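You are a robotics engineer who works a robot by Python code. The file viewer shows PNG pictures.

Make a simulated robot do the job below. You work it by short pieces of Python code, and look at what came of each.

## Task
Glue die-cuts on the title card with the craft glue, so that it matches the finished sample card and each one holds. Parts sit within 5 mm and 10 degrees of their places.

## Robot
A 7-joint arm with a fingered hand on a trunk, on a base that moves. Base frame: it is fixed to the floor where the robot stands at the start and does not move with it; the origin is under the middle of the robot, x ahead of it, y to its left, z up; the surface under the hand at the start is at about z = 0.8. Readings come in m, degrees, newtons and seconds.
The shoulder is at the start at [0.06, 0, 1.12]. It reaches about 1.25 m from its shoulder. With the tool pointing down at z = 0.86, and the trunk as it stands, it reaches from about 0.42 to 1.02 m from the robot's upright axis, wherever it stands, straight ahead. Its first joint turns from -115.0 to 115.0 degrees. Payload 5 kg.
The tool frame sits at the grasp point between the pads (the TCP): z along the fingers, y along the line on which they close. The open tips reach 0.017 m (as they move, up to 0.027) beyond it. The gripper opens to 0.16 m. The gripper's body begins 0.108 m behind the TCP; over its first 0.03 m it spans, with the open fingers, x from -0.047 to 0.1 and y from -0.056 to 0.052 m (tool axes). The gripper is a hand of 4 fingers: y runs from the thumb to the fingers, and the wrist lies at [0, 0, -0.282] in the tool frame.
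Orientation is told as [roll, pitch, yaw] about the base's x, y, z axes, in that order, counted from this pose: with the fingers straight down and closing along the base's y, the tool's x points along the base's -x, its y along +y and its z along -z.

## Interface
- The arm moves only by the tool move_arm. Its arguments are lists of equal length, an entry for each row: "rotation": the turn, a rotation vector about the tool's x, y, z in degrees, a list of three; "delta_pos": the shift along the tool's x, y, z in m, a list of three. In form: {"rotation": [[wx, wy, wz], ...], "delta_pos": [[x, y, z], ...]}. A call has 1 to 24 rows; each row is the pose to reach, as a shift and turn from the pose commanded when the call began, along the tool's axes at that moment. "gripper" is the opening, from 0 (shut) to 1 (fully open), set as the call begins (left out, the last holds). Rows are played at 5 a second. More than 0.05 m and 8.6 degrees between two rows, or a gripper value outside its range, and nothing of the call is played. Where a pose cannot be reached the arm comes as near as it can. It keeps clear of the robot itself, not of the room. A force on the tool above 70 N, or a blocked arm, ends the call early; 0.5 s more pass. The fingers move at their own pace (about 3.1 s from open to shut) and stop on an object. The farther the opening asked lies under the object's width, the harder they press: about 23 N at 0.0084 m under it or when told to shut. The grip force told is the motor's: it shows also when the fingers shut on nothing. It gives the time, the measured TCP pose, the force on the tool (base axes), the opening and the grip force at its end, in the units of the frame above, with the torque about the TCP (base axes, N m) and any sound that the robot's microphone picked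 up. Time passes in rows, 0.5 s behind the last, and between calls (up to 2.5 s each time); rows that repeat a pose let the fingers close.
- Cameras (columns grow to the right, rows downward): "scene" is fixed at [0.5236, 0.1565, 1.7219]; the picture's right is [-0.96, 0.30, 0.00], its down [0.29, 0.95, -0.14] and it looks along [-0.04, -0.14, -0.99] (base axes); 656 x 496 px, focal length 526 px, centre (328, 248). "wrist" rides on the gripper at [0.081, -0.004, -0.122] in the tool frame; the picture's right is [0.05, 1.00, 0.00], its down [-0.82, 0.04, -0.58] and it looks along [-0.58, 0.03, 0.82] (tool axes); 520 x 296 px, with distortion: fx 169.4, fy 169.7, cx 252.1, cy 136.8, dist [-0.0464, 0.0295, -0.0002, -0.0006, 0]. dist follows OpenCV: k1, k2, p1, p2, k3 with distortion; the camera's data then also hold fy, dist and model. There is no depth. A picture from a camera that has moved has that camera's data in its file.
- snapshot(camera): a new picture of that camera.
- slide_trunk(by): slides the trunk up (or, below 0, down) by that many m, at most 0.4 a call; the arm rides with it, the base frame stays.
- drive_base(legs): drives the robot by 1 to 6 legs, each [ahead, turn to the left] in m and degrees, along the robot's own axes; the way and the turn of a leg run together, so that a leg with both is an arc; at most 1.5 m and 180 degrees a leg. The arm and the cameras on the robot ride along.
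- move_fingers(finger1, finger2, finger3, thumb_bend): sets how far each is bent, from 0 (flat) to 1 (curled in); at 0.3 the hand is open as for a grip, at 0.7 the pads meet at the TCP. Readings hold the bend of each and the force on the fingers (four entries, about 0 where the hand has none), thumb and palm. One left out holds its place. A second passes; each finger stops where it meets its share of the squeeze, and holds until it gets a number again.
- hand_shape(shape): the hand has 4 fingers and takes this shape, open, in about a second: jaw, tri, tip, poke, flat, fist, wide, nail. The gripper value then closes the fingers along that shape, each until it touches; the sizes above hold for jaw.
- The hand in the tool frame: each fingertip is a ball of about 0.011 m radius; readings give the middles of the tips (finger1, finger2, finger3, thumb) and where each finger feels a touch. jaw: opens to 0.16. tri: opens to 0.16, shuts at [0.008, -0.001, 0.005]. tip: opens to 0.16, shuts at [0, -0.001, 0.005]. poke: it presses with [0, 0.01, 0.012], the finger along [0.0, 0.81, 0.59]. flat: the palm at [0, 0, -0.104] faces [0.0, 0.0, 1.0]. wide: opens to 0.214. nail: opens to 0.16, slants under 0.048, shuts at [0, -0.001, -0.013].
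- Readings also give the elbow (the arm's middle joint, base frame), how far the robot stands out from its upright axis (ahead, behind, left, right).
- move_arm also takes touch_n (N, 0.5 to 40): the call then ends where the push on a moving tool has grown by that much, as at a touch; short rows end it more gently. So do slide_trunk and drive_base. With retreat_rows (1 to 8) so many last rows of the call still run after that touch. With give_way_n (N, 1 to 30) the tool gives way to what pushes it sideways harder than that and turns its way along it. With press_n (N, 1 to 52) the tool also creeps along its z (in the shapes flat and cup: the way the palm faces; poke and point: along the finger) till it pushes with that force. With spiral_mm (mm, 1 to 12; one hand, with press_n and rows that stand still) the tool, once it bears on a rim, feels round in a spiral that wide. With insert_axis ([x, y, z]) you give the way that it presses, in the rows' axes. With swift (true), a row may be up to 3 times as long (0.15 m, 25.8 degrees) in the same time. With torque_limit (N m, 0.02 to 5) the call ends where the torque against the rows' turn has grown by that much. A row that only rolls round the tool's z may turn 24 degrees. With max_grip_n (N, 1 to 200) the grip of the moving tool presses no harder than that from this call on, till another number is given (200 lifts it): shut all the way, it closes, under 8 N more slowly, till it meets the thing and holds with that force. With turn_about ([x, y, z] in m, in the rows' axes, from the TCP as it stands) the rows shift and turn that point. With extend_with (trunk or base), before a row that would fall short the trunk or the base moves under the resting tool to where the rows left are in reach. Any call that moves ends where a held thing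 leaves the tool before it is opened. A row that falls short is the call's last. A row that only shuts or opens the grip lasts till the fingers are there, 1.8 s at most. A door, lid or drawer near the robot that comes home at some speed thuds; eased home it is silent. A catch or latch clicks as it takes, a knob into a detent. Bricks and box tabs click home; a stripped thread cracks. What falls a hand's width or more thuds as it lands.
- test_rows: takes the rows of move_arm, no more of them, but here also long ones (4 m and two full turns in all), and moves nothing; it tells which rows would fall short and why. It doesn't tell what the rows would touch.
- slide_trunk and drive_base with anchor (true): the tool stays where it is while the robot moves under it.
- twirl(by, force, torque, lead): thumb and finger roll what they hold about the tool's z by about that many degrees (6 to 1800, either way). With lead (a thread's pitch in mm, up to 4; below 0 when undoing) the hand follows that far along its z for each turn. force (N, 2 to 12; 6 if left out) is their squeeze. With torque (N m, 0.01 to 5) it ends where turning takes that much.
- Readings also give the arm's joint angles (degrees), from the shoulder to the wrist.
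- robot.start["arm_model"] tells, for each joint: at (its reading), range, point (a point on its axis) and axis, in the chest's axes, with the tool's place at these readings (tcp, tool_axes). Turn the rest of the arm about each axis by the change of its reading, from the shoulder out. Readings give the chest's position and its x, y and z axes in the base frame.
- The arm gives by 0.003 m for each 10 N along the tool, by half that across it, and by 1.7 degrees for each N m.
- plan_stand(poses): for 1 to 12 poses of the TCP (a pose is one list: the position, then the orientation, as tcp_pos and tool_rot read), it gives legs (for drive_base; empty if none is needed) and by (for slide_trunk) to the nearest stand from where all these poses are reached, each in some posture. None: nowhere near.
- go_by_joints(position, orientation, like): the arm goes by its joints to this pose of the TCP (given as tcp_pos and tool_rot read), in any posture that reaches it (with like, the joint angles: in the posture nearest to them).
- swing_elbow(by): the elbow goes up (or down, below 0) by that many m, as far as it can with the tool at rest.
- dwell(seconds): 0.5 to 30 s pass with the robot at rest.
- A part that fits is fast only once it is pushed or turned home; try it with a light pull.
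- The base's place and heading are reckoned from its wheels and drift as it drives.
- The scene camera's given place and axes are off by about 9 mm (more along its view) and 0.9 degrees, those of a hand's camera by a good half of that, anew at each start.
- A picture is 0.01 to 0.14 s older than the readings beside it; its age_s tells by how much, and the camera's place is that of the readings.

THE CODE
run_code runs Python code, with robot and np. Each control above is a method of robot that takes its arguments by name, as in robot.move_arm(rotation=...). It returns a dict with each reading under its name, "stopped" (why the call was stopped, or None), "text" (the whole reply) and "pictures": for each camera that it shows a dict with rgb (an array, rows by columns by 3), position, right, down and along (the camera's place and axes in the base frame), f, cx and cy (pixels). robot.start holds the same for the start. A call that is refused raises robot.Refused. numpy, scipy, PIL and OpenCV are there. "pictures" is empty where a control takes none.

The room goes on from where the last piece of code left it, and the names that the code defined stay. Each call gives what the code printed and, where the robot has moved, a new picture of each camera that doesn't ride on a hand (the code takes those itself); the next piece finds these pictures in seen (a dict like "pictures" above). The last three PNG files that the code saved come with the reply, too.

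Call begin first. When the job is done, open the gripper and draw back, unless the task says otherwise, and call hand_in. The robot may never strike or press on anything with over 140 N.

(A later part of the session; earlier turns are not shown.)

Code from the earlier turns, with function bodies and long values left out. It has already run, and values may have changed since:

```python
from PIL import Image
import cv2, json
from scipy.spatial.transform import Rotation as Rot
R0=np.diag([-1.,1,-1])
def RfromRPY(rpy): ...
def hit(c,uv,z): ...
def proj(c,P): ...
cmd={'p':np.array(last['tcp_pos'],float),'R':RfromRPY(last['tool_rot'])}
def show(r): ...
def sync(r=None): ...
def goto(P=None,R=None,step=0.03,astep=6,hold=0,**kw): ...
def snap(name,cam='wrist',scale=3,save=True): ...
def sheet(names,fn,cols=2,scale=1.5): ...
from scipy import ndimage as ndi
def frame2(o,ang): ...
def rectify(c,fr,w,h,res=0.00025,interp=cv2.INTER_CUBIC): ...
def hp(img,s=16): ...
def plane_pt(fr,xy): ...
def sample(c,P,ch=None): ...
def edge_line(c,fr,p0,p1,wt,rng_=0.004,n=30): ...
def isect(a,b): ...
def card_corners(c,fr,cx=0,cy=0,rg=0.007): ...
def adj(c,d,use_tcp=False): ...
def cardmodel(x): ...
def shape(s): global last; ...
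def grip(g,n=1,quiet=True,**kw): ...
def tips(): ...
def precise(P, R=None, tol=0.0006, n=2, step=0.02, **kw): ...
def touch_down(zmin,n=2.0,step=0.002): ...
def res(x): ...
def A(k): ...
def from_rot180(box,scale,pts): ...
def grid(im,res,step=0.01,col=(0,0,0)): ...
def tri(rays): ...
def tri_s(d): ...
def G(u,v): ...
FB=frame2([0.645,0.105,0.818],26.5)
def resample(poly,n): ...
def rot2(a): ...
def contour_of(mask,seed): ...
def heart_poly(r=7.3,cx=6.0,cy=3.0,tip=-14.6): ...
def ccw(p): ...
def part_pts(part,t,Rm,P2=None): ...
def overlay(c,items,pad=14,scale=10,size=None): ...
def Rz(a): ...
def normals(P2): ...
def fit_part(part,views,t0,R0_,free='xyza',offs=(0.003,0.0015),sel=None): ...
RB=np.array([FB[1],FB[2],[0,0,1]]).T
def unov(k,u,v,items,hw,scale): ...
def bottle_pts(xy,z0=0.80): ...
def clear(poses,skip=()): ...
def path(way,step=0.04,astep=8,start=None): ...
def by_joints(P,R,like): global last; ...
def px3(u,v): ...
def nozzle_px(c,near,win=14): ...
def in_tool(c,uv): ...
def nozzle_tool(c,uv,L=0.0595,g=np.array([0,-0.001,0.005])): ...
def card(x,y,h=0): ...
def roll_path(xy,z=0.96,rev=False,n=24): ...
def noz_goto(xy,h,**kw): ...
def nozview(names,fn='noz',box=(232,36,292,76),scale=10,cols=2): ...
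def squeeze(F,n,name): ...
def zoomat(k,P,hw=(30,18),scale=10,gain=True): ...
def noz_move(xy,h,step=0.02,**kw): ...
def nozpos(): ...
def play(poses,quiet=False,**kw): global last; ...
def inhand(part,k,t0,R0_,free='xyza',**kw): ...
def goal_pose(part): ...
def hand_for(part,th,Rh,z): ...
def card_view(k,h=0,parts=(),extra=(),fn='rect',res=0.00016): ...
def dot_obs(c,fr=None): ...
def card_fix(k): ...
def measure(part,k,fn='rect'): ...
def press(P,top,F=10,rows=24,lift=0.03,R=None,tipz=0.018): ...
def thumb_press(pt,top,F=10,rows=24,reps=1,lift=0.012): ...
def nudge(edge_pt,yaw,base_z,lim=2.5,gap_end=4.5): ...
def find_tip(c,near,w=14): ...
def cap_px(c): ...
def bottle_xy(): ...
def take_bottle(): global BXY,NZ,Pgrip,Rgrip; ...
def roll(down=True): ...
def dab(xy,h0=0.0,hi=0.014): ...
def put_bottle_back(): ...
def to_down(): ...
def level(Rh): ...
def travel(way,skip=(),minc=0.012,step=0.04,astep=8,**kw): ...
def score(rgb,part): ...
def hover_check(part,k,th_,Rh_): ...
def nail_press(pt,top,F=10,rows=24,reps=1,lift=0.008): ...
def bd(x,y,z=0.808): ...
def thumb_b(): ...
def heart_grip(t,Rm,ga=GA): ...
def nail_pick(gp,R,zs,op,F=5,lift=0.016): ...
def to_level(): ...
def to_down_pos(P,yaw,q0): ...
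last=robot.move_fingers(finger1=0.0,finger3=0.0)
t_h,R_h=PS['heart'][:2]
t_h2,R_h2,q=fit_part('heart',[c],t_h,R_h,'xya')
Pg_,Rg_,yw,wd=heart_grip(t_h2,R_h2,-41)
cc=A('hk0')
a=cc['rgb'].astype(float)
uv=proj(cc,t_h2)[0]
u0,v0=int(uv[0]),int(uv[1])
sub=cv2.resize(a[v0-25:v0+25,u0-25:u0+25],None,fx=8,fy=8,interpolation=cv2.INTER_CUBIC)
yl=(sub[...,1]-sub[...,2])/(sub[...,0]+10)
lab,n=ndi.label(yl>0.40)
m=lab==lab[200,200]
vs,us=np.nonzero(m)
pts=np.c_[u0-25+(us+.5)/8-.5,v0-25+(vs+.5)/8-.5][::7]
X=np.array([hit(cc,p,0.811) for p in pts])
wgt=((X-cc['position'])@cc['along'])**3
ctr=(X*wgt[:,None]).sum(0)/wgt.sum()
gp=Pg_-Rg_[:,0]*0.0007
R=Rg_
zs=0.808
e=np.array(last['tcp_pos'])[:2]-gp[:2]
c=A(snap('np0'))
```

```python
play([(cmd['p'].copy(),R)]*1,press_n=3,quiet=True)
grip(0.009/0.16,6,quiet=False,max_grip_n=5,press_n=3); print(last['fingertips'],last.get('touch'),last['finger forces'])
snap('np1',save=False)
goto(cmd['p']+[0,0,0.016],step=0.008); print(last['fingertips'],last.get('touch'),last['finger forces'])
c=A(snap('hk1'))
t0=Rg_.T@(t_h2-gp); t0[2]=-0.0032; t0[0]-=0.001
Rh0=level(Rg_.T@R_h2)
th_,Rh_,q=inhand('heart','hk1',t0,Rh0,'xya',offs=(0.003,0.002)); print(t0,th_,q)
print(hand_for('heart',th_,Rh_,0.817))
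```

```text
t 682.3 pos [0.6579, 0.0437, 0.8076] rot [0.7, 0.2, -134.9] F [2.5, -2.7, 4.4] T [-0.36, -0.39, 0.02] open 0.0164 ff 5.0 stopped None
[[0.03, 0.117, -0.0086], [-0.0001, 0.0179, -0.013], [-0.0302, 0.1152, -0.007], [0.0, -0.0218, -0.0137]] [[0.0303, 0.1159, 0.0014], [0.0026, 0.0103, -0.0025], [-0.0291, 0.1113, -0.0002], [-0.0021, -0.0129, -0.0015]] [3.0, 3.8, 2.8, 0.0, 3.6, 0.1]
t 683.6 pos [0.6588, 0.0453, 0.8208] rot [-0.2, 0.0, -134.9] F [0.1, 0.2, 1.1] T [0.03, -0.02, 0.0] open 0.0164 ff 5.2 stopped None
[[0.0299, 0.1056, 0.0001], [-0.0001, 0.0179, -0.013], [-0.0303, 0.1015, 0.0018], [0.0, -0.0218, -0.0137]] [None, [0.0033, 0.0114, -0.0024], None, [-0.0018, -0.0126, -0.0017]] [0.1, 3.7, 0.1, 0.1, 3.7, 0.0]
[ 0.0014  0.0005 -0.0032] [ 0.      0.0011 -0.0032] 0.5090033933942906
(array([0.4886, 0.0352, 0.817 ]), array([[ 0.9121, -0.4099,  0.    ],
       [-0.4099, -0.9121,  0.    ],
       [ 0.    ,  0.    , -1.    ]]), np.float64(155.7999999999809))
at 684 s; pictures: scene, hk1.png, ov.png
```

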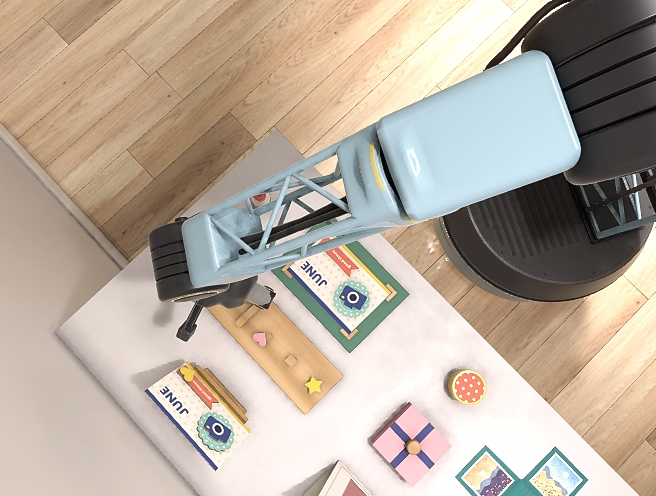

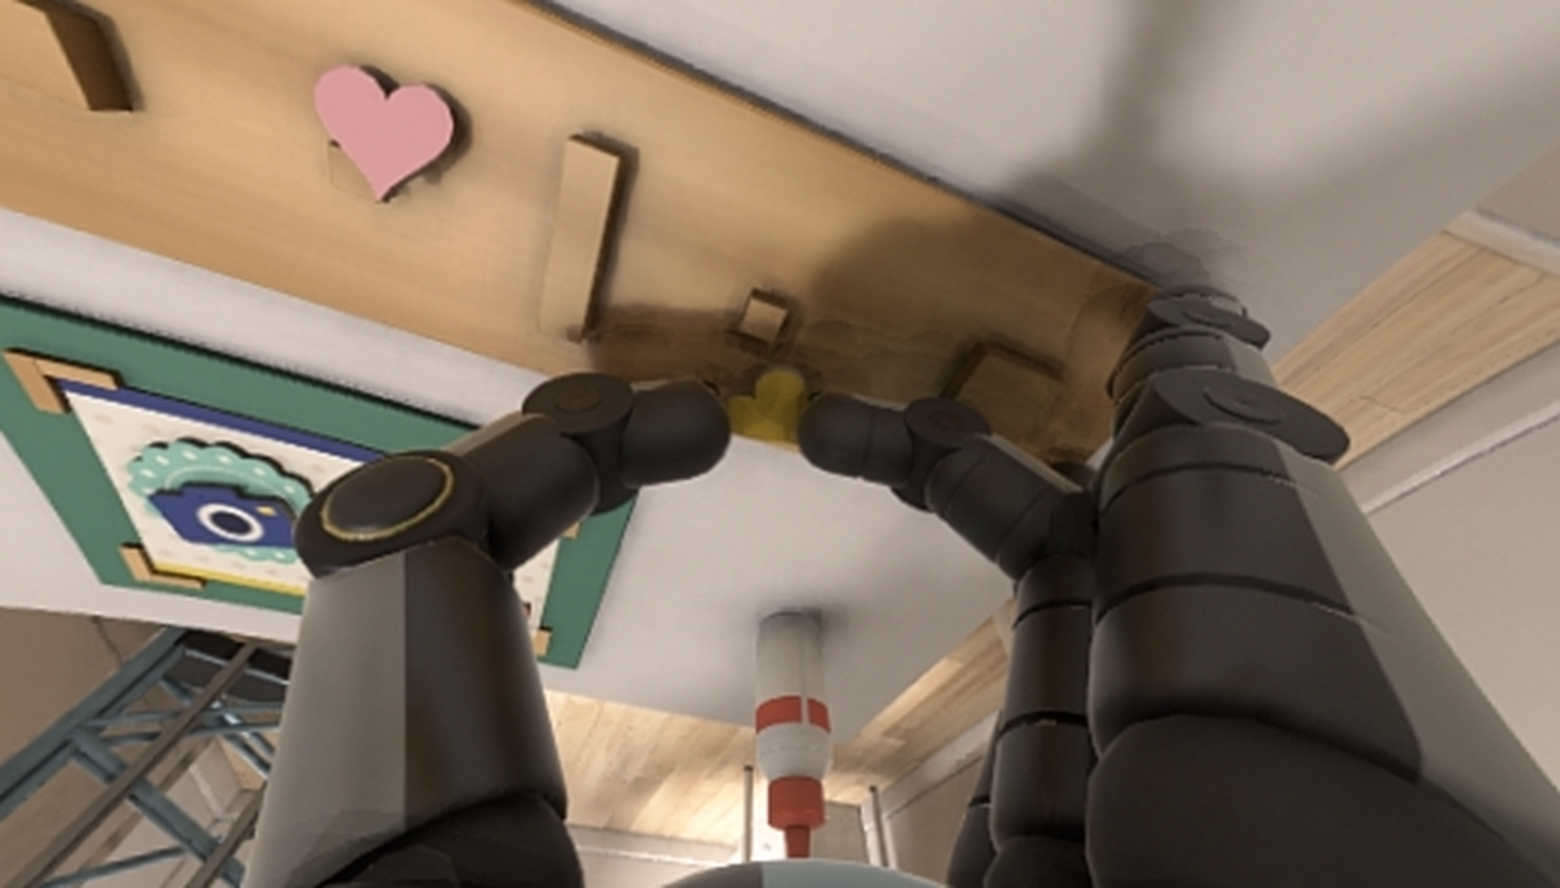

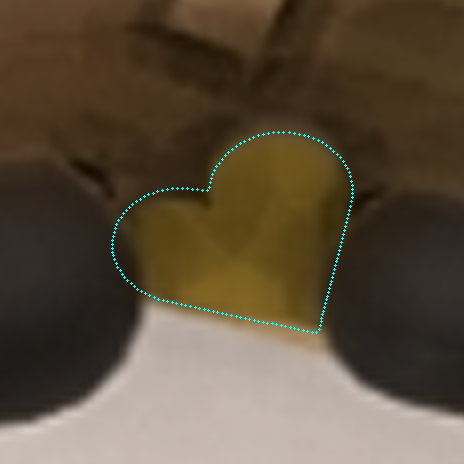

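```python
goto([cmd['p'][0],cmd['p'][1],0.848],step=0.012,quiet=True)
last=robot.move_fingers(finger1=0.0,finger3=0.0); print(last['touch'],last['finger forces'],last['fingertips'])
P,R,yw=hand_for('heart',th_,Rh_,0.828)
way=[([0.61,0.11,0.85],RfromRPY([0,0,195])),([0.53,0.11,0.85],RfromRPY([0,0,158])),([P[0],P[1],0.835],R),(P,R)]
print(clear(path(way,0.025,6)))
travel(way,step=0.025,astep=6)
c=A(snap('hk2'))
th_,Rh_,q=inhand('heart','hk2',th_,Rh_,'xya',offs=(0.003,0.002)); print(th_,q,last['touch'])
print(hand_for('heart',th_,Rh_,0.817))
```

```text
[None, [0.002, 0.011, -0.003], None, [-0.0019, -0.0131, -0.0019]] [0.0, 3.7, 0.0, 0.0, 3.6, 0.0] [[0.0302, 0.1081, -0.0023], [-0.0001, 0.0179, -0.013], [-0.0299, 0.11, -0.0045], [0.0, -0.0218, -0.0137]]
{'bottle': np.float64(0.023), 'sample': np.float64(0.08), 'gift': np.float64(0.141), 'round': np.float64(0.201)}
t 689.7 pos [0.4865, 0.0355, 0.8276] rot [0.0, -0.8, 156.2] F [0.1, -0.5, 0.1] T [0.0, -0.01, -0.01] open 0.1205 ff 3.3 stopped None
[-0.0006  0.0012 -0.0032] 0.49486131628813 [None, [0.0022, 0.0111, -0.0027], None, [-0.0018, -0.0132, -0.0024]]
(array([0.4892, 0.035 , 0.817 ]), array([[ 0.907, -0.421,  0.   ],
       [-0.421, -0.907,  0.   ],
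       [ 0.   ,  0.   , -1.   ]]), np.float64(155.09999999998092))
at 690 s; pictures: scene, hk2.png, ov.png
```

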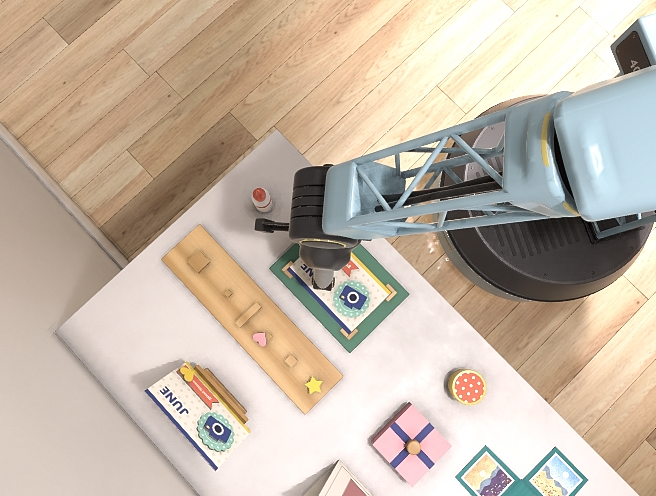

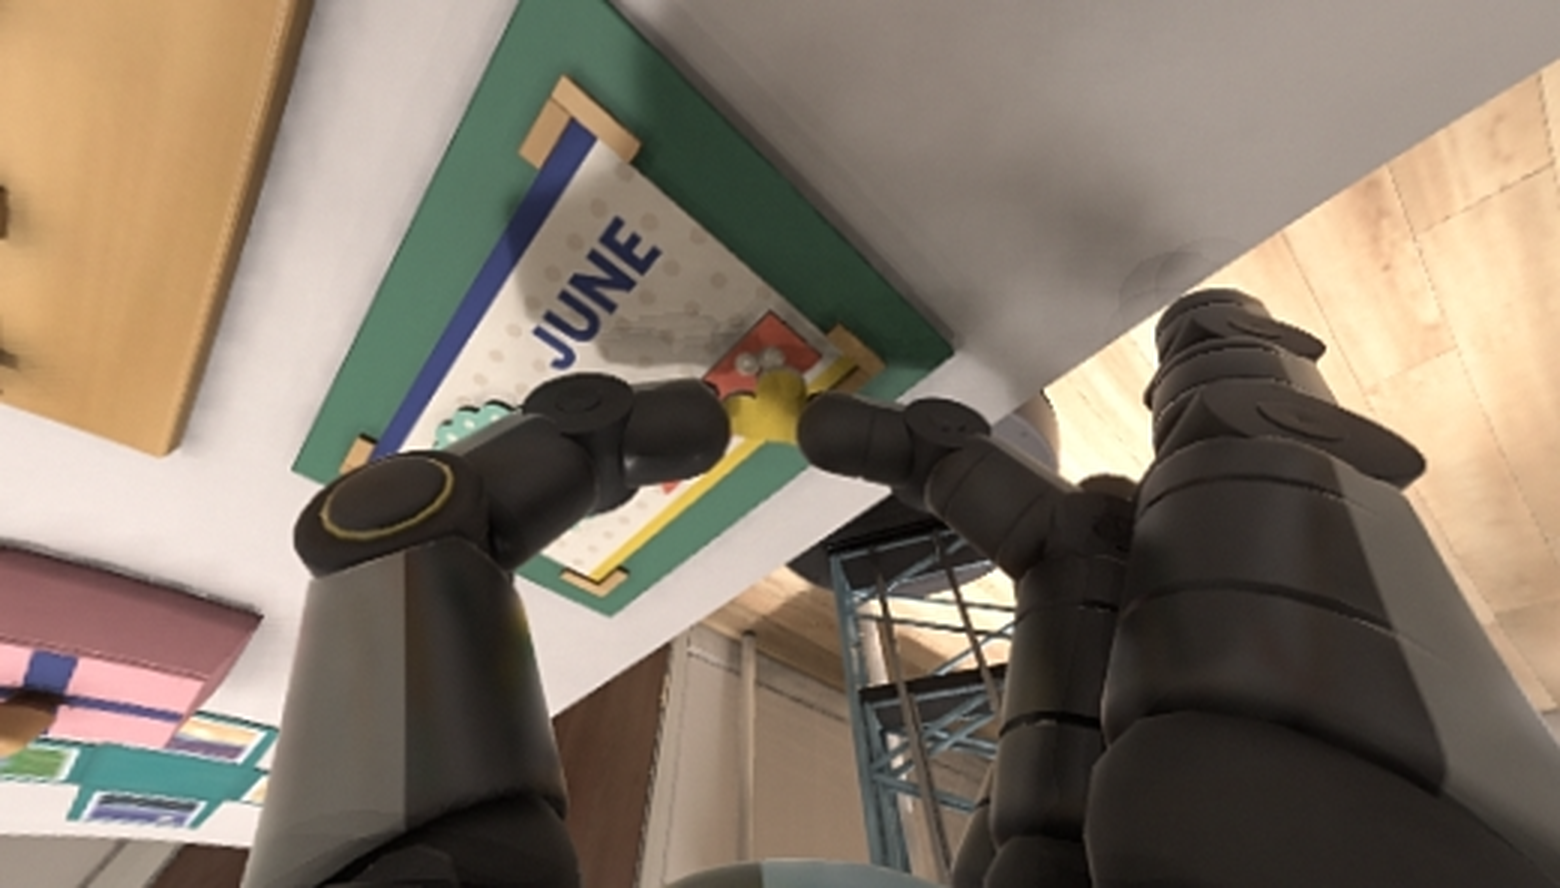

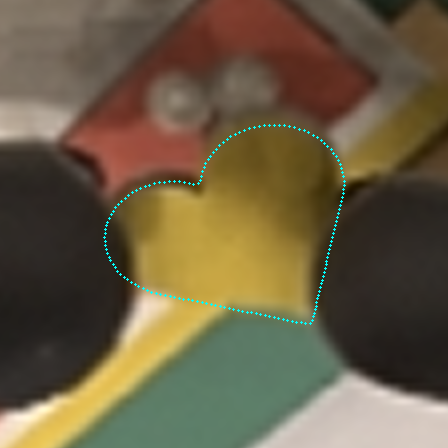

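```python
P,R,yw=hand_for('heart',th_,Rh_,0.8175)
sync(); goto(P,R,step=0.006,hold=1)
dxy,da,q,zt=hover_check('heart','hk3',th_,Rh_)
```

```text
t 690.5 pos [0.4899, 0.0361, 0.8172] rot [0.1, -0.1, 154.7] F [0.4, -0.6, -0.2] T [0.0, 0.0, 0.02] open 0.1205 ff 3.2 stopped None
in hand [-0.0002  0.0009 -0.0032] 0.4384429966059282 [None, [0.0017, 0.011, -0.0037], None, [-0.0029, -0.0127, -0.0017]]
card_fix 9 dots, shift [-1.1 -0.9 -0.5] median res 0.2
trim [-0.066  -0.2966 -0.    ] true z 0.8166807954252762 angle -0.919403658632493
at 691 s; pictures: scene, hk3.png, ov.png, rect.png
```

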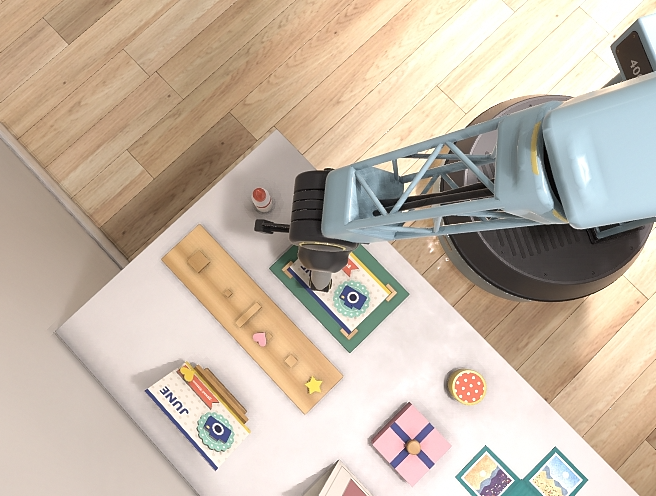

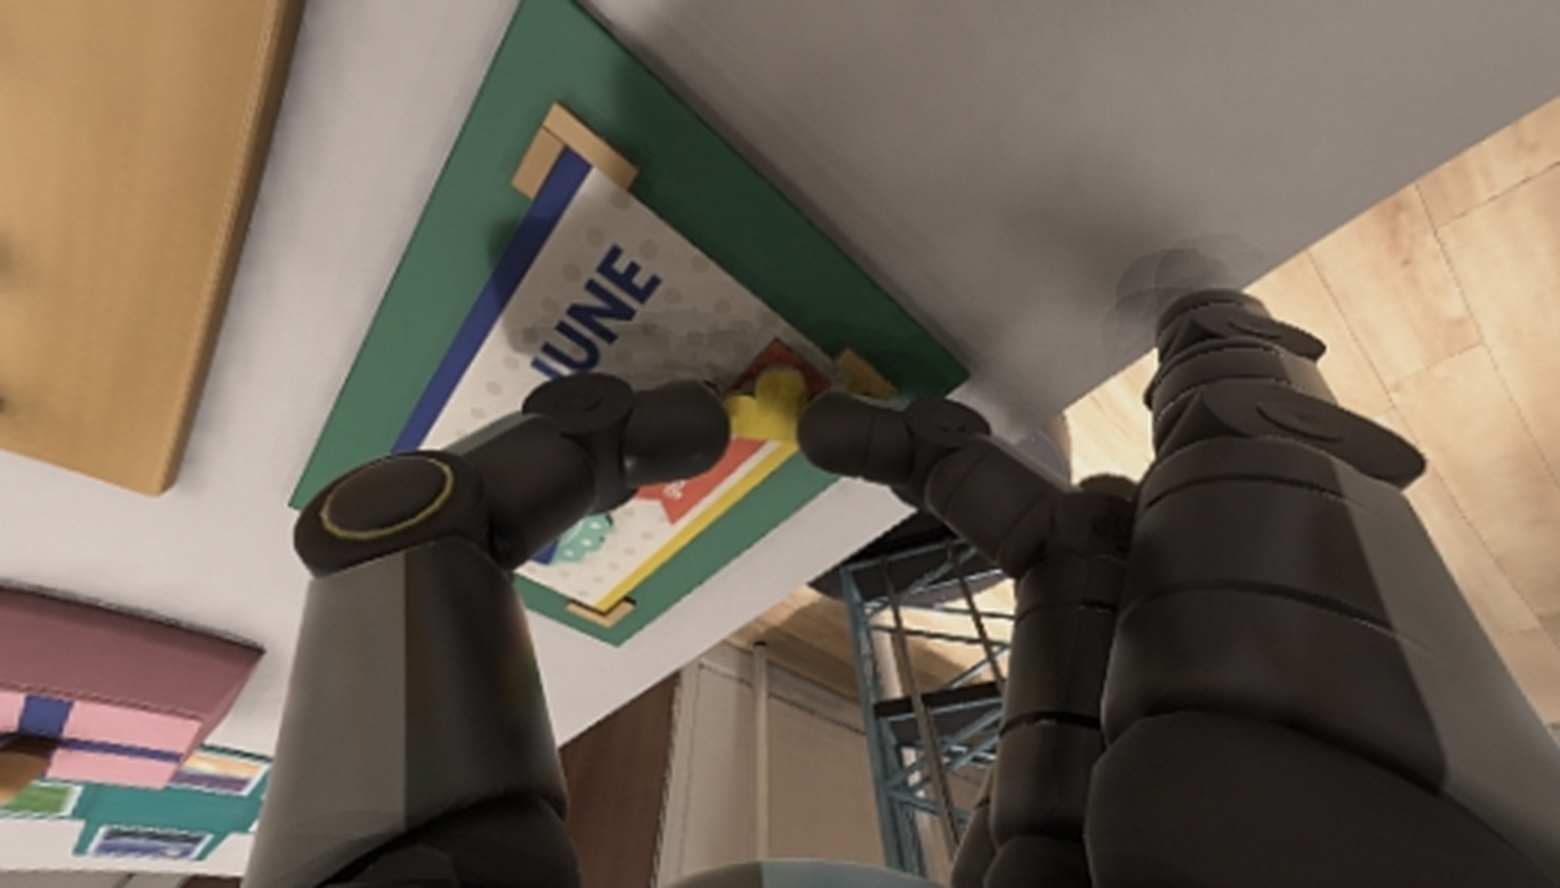

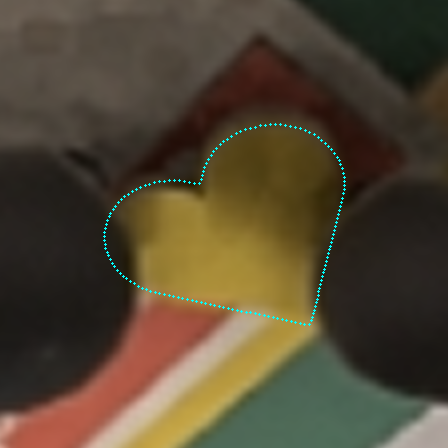

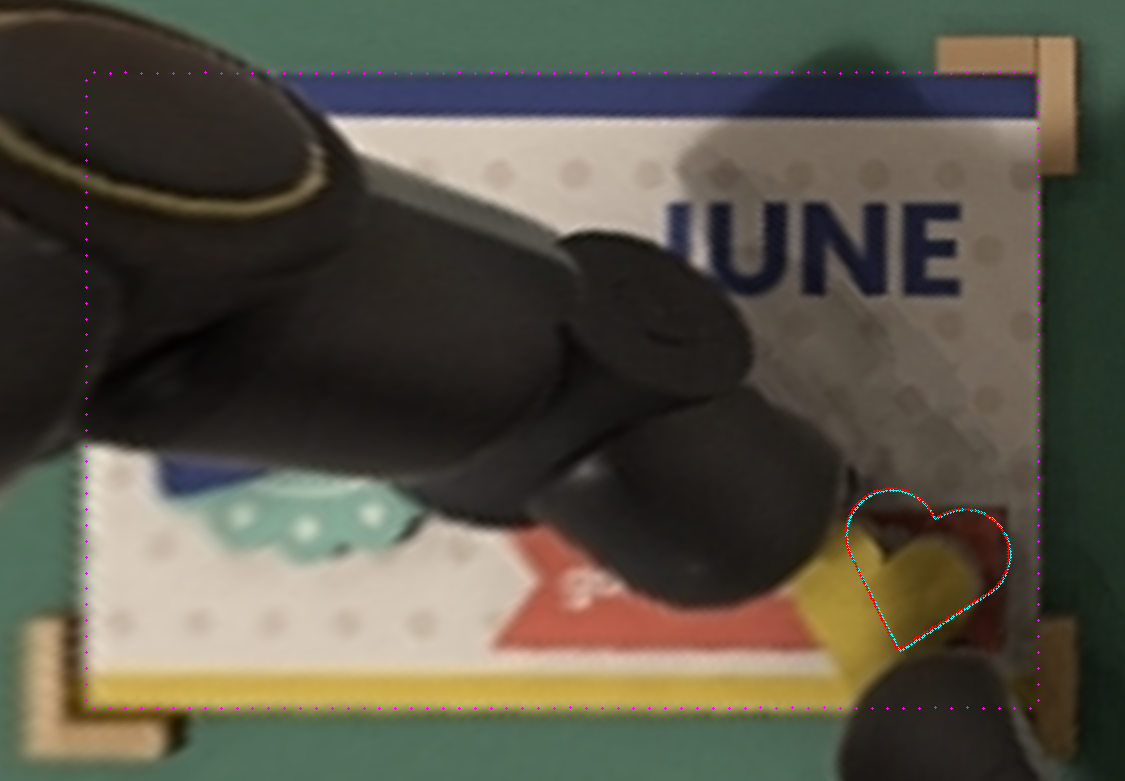

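```python
goto(cmd['p']+dxy+[0,0,-0.004],cmd['R'])
r=play([(cmd['p'].copy(),cmd['R'])]*6,press_n=4)
print(r['tcp_pos'],r.get('mean force'),r.get('touch'),r['finger forces'])
snap('hk4',save=False)
if r['tcp_pos'][2]<0.8108:
    grip(0.025/0.16,3); print(last.get('touch'))
    goto(cmd['p']+[0,0,0.022],cmd['R'],step=0.008)
    snap('hk5'); measure('heart','hk5')
```

```text
t 691.1 pos [0.4896, 0.0343, 0.8136] rot [0.1, -0.1, 154.7] F [-0.5, 0.2, -1.0] T [0.03, 0.01, -0.02] open 0.1205 ff 3.6 stopped None
t 692.6 pos [0.4911, 0.0348, 0.8088] rot [0.1, 0.0, 154.7] F [-1.5, 0.6, 4.3] T [0.0, 0.02, -0.03] open 0.1213 ff 5.2 stopped None
[0.4911, 0.0348, 0.8088] [-0.34, 0.01, 1.33] [None, [0.001, 0.0107, -0.0024], None, [-0.0022, -0.0128, -0.0017]] [0.0, 6.0, 0.0, 0.1, 4.8, 0.1]
[None, [0.0004, 0.0161, -0.0019], None, None]
t 695.3 pos [0.4901, 0.0336, 0.8282] rot [0.1, 0.0, 154.8] F [0.5, -0.5, 0.1] T [-0.03, 0.0, 0.01] open 0.0257 ff 0.0 stopped None
card_fix 10 dots, shift [-1.4  0.8 -0.8] median res 0.17
heart error mm [1.2 0.9] deg 3.3 q 0.48
at 695 s; pictures: scene, hk5.png, rect.png
```

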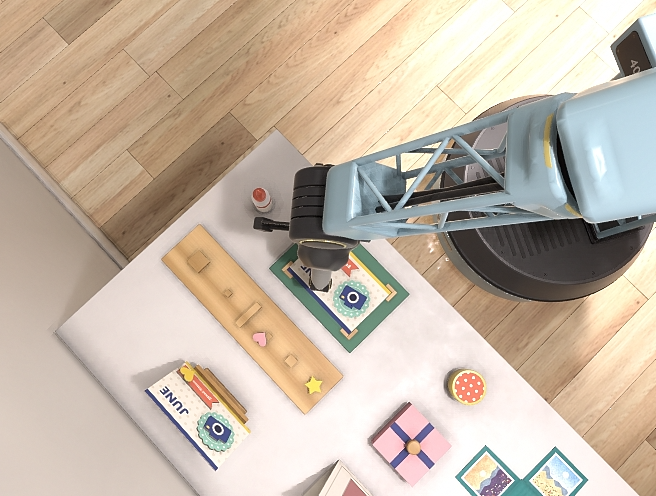

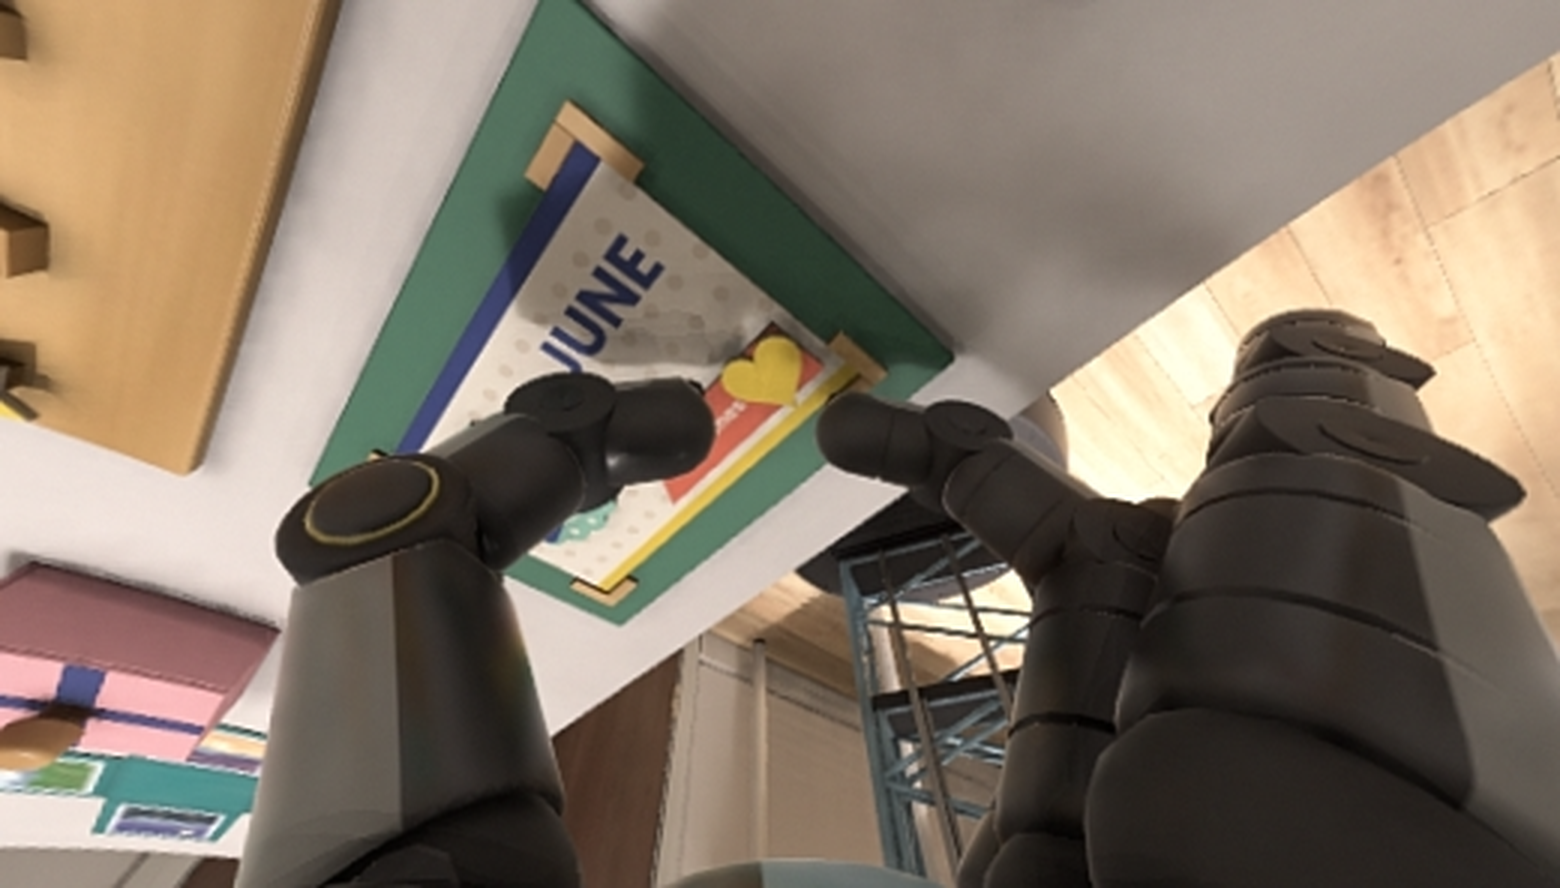

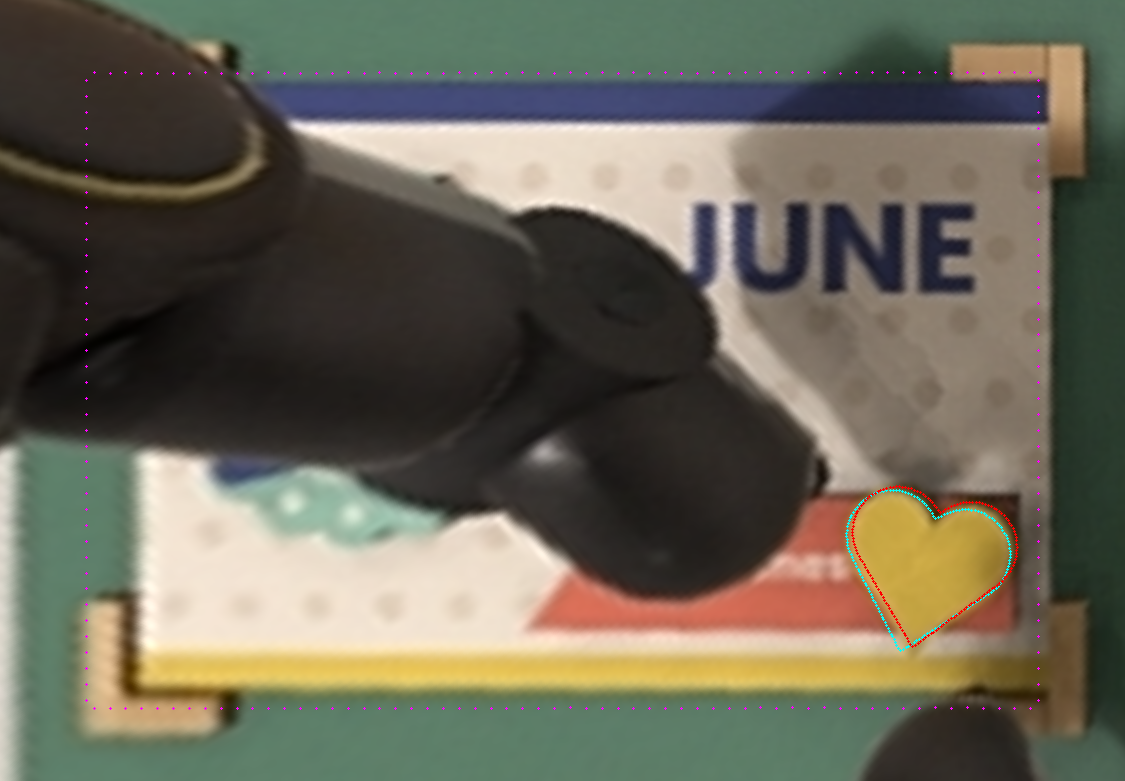

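```python
Rp=RfromRPY([0,0,155])
for xy in [(0.0552,-0.0238),(0.0545,-0.0225),(0.0560,-0.0235),(0.0552,-0.0238)]:
    sync(); goto(cmd['p'],Rp,quiet=True)
    nail_press(card(*xy),0.812,rows=24)
sync(); goto(np.r_[P[:2],0.835],Rp,step=0.012)
snap('hk6'); measure('heart','hk6')
```

```text
702.1 z 0.8116 [-1.31, 1.38, 9.63] [array([ 60.3, -27.4,   7.3])] [0.1, 0.0, 0.1, 0.0, 10.2, 0.0] None None
709.5 z 0.8108 [-0.89, 1.71, 9.53] [array([ 59.8, -25.8,   5.8])] [0.1, 0.0, 0.0, 0.0, 9.7, 0.0] None None
716.7 z 0.8109 [-0.65, 0.26, 9.48] [array([ 59.8, -25.7,   7. ])] [0.0, 0.0, 0.0, 0.0, 10.1, 0.0] None None
724.1 z 0.8098 [-1.01, 1.05, 9.11] [array([ 59. , -26.3,   6.5])] [0.0, 0.0, 0.0, 0.1, 9.0, 0.0] None None
t 725.9 pos [0.4879, 0.0339, 0.8345] rot [-0.1, 0.2, 155.0] F [-0.4, -0.2, 0.6] T [-0.02, 0.02, -0.02] open 0.0264 ff 0.1 stopped None
card_fix 11 dots, shift [-0.5 -0.2  0.5] median res 0.11
heart error mm [1.6 1.4] deg 4.3 q 0.5
at 726 s; pictures: scene, hk6.png, rect.png
```

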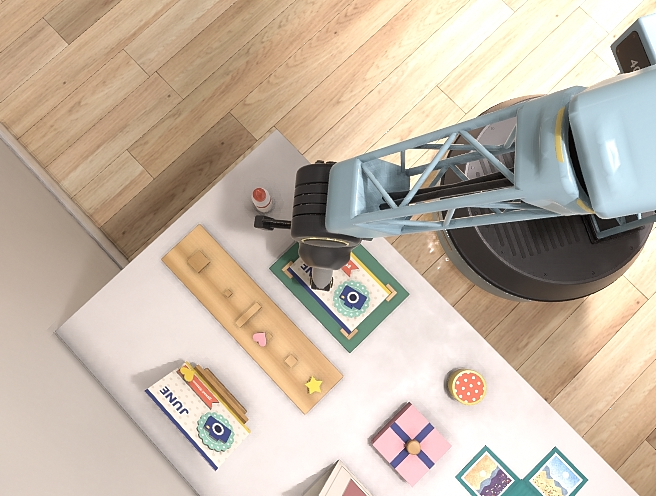

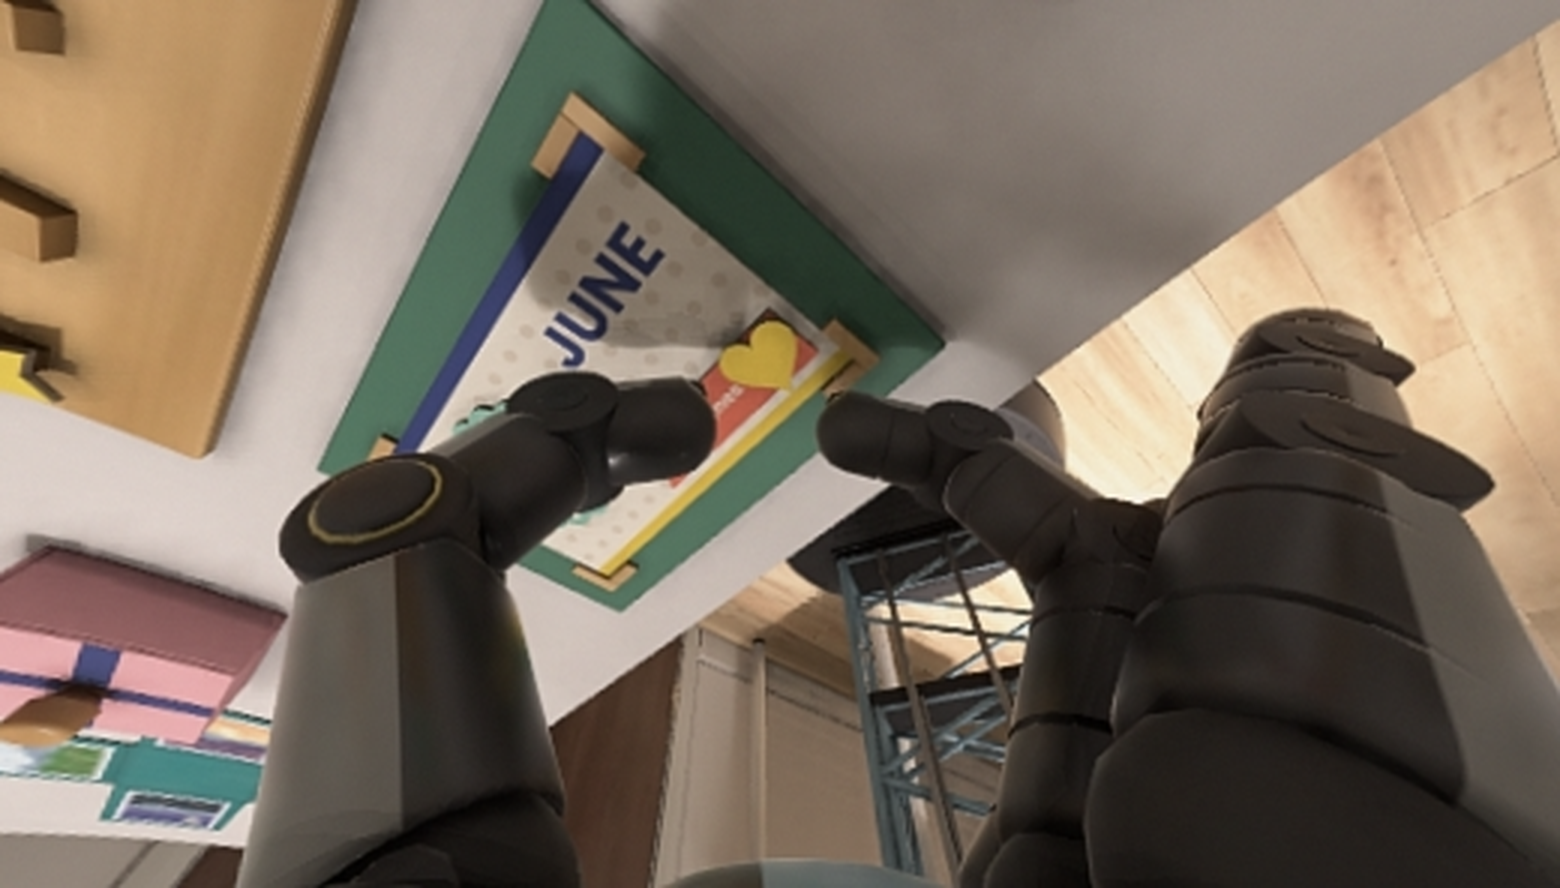

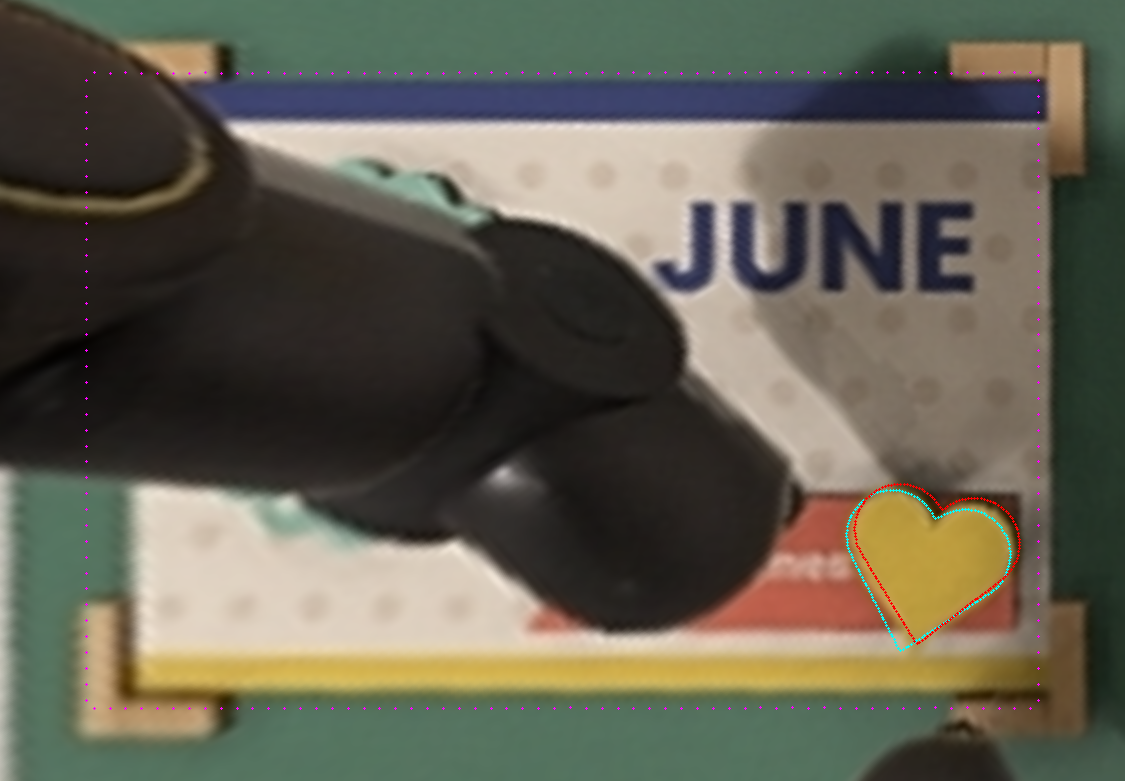

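```python
sync()
Pc,Rc_,_=hand_for('camera',np.array([0,0,-0.003]),level(R0.T@Rz(0)),0.84)
travel([([cmd['p'][0],cmd['p'][1],0.845],None),(np.r_[card(-0.037,0.0)[:2],0.845],RfromRPY([0,0,131.5]))],step=0.025,quiet=True)
nudge(card(-0.0414,0.0193,0.003),131.5,0.809,lim=2.0)
sync(); goto(np.r_[card(-0.037,0.002)[:2],0.838],RfromRPY([0,0,131.5]),step=0.012)
snap('cam_m3'); measure('camera','cam_m3')
```

```text
stopped in row 5: the force on the tool changed by as much as was asked; the commanded pose now lies on the row's line, as far along as the tool got
t 730.9 pos [0.4727, 0.135, 0.8135] rot [7.9, -0.1, 131.5] F [0.2, -0.4, 0.4] T [0.01, 0.01, 0.01] open 0.0297 ff 0.0 stopped stopped in row 5: the force on the tool changed by as much as was asked; the commanded pose now lies on the row's line, as far along as the tool got
1 gap 10.9 z 0.8105 thumb N 1.5 F along -0.5 [ 0.3 -1.1 12.2]
2 gap 10.4 z 0.8108 thumb N 2.3 F along -0.8 [ 0.2  1.9 13. ]
t 734.8 pos [0.473, 0.1337, 0.8373] rot [0.2, 0.1, 131.5] F [0.4, -0.3, 0.4] T [-0.02, 0.02, 0.0] open 0.03 ff 0.0 stopped None
card_fix 9 dots, shift [0.1 0.9 0.6] median res 0.17
camera error mm [-0.1  0.2] deg 0.2 q 0.51
at 735 s; pictures: scene, noz.png, cam_m3.png, rect.png
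```

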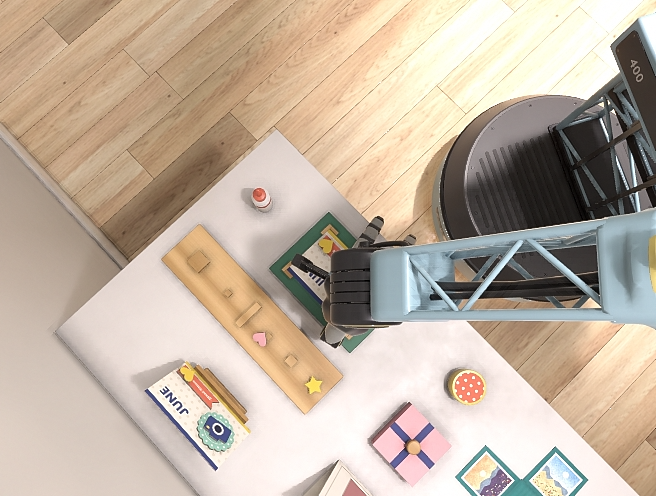

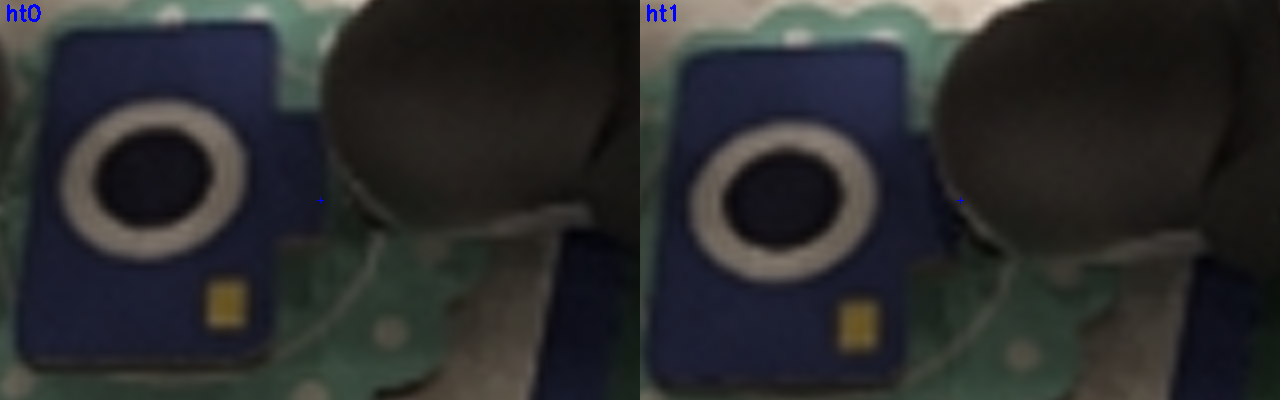

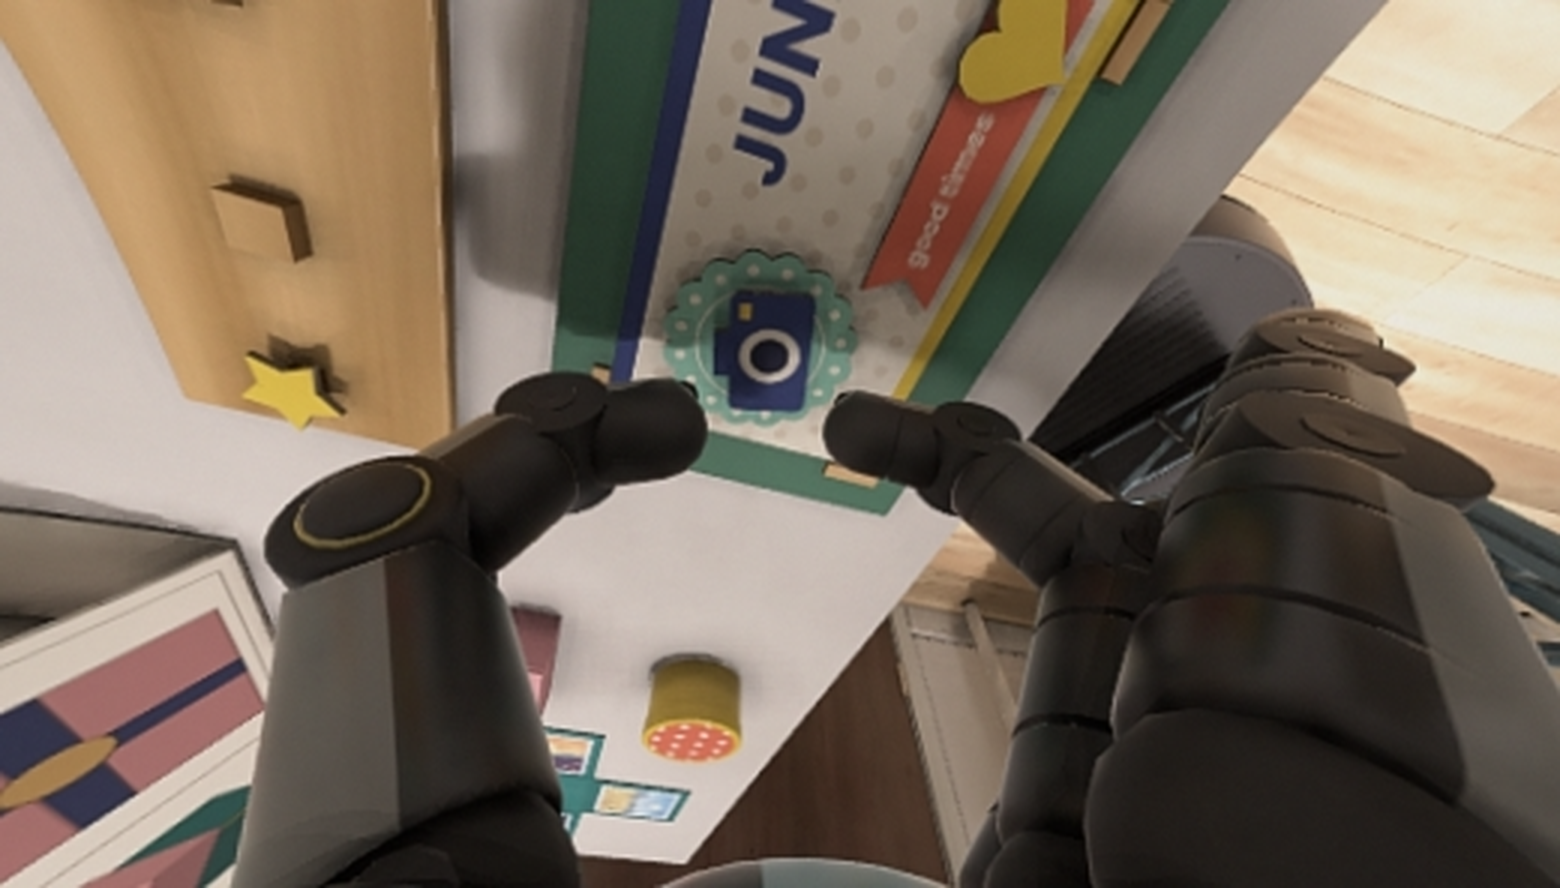

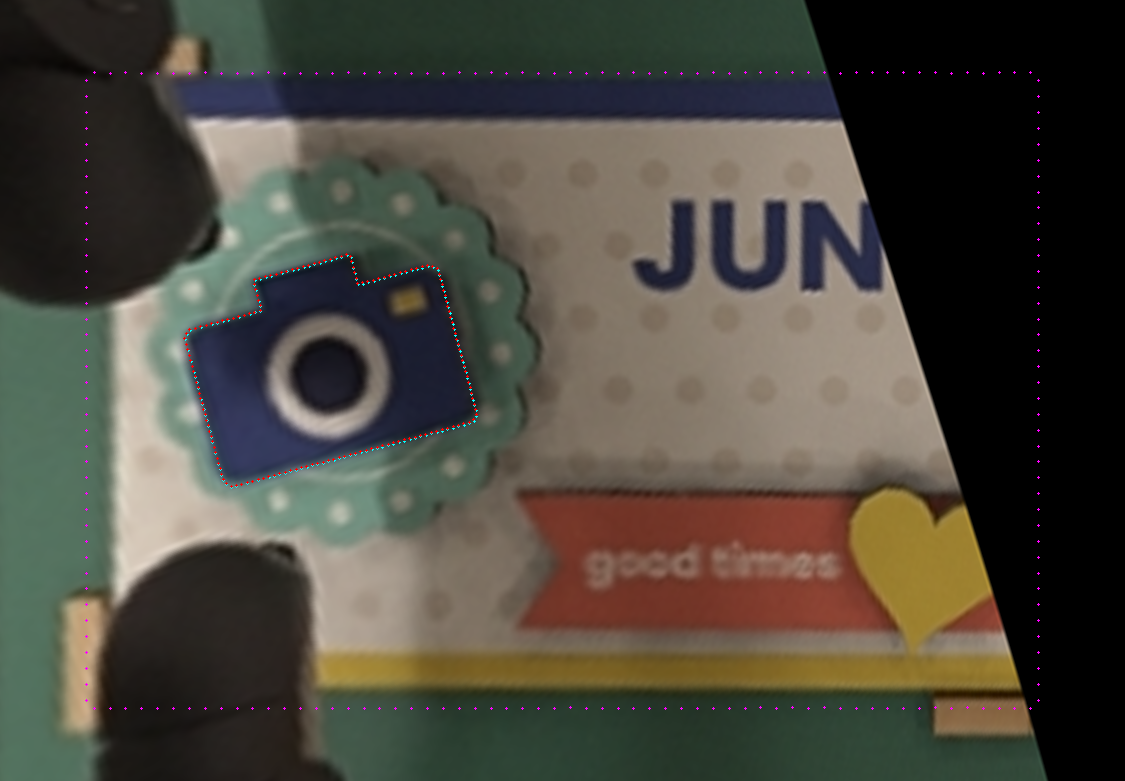

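```python
sync()
nudge(card(-0.0414,0.0193,0.003),131.5,0.809,lim=3.0,gap_end=5.5)
sync(); goto(np.r_[card(-0.037,0.002)[:2],0.838],RfromRPY([0,0,131.5]),step=0.012)
snap('cam_m4',save=False); measure('camera','cam_m4')
```

```text
stopped in row 6: the force on the tool changed by as much as was asked; the commanded pose now lies on the row's line, as far along as the tool got
t 738.5 pos [0.4738, 0.1341, 0.8101] rot [7.7, -0.2, 131.5] F [0.6, -0.7, 1.0] T [0.02, -0.04, 0.01] open 0.0298 ff 0.2 stopped stopped in row 6: the force on the tool changed by as much as was asked; the commanded pose now lies on the row's line, as far along as the tool got
1 gap 13.7 z 0.8123 thumb N 2.2 F along -0.7 [ 0.7 -1.4 13.1]
2 gap 13.2 z 0.8124 thumb N 1.2 F along -0.4 [ 0.3 -2.5 11.6]
3 gap 12.5 z 0.813 thumb N 0.7 F along -0.2 [-1.3 -1.5 13.2]
4 gap 9.6 z 0.813 thumb N 3.2 F along -1.9 [ 0.8  3.7 12.6]
t 743.5 pos [0.4738, 0.1319, 0.8385] rot [-0.1, -0.3, 131.8] F [0.2, -0.5, 0.2] T [0.06, -0.02, 0.0] open 0.0302 ff 0.0 stopped None
card_fix 9 dots, shift [-0.1 -0.2  0.5] median res 0.14
camera error mm [-0.4 -0. ] deg 0.6 q 0.51
at 743 s; pictures: scene, noz.png, rect.png
```

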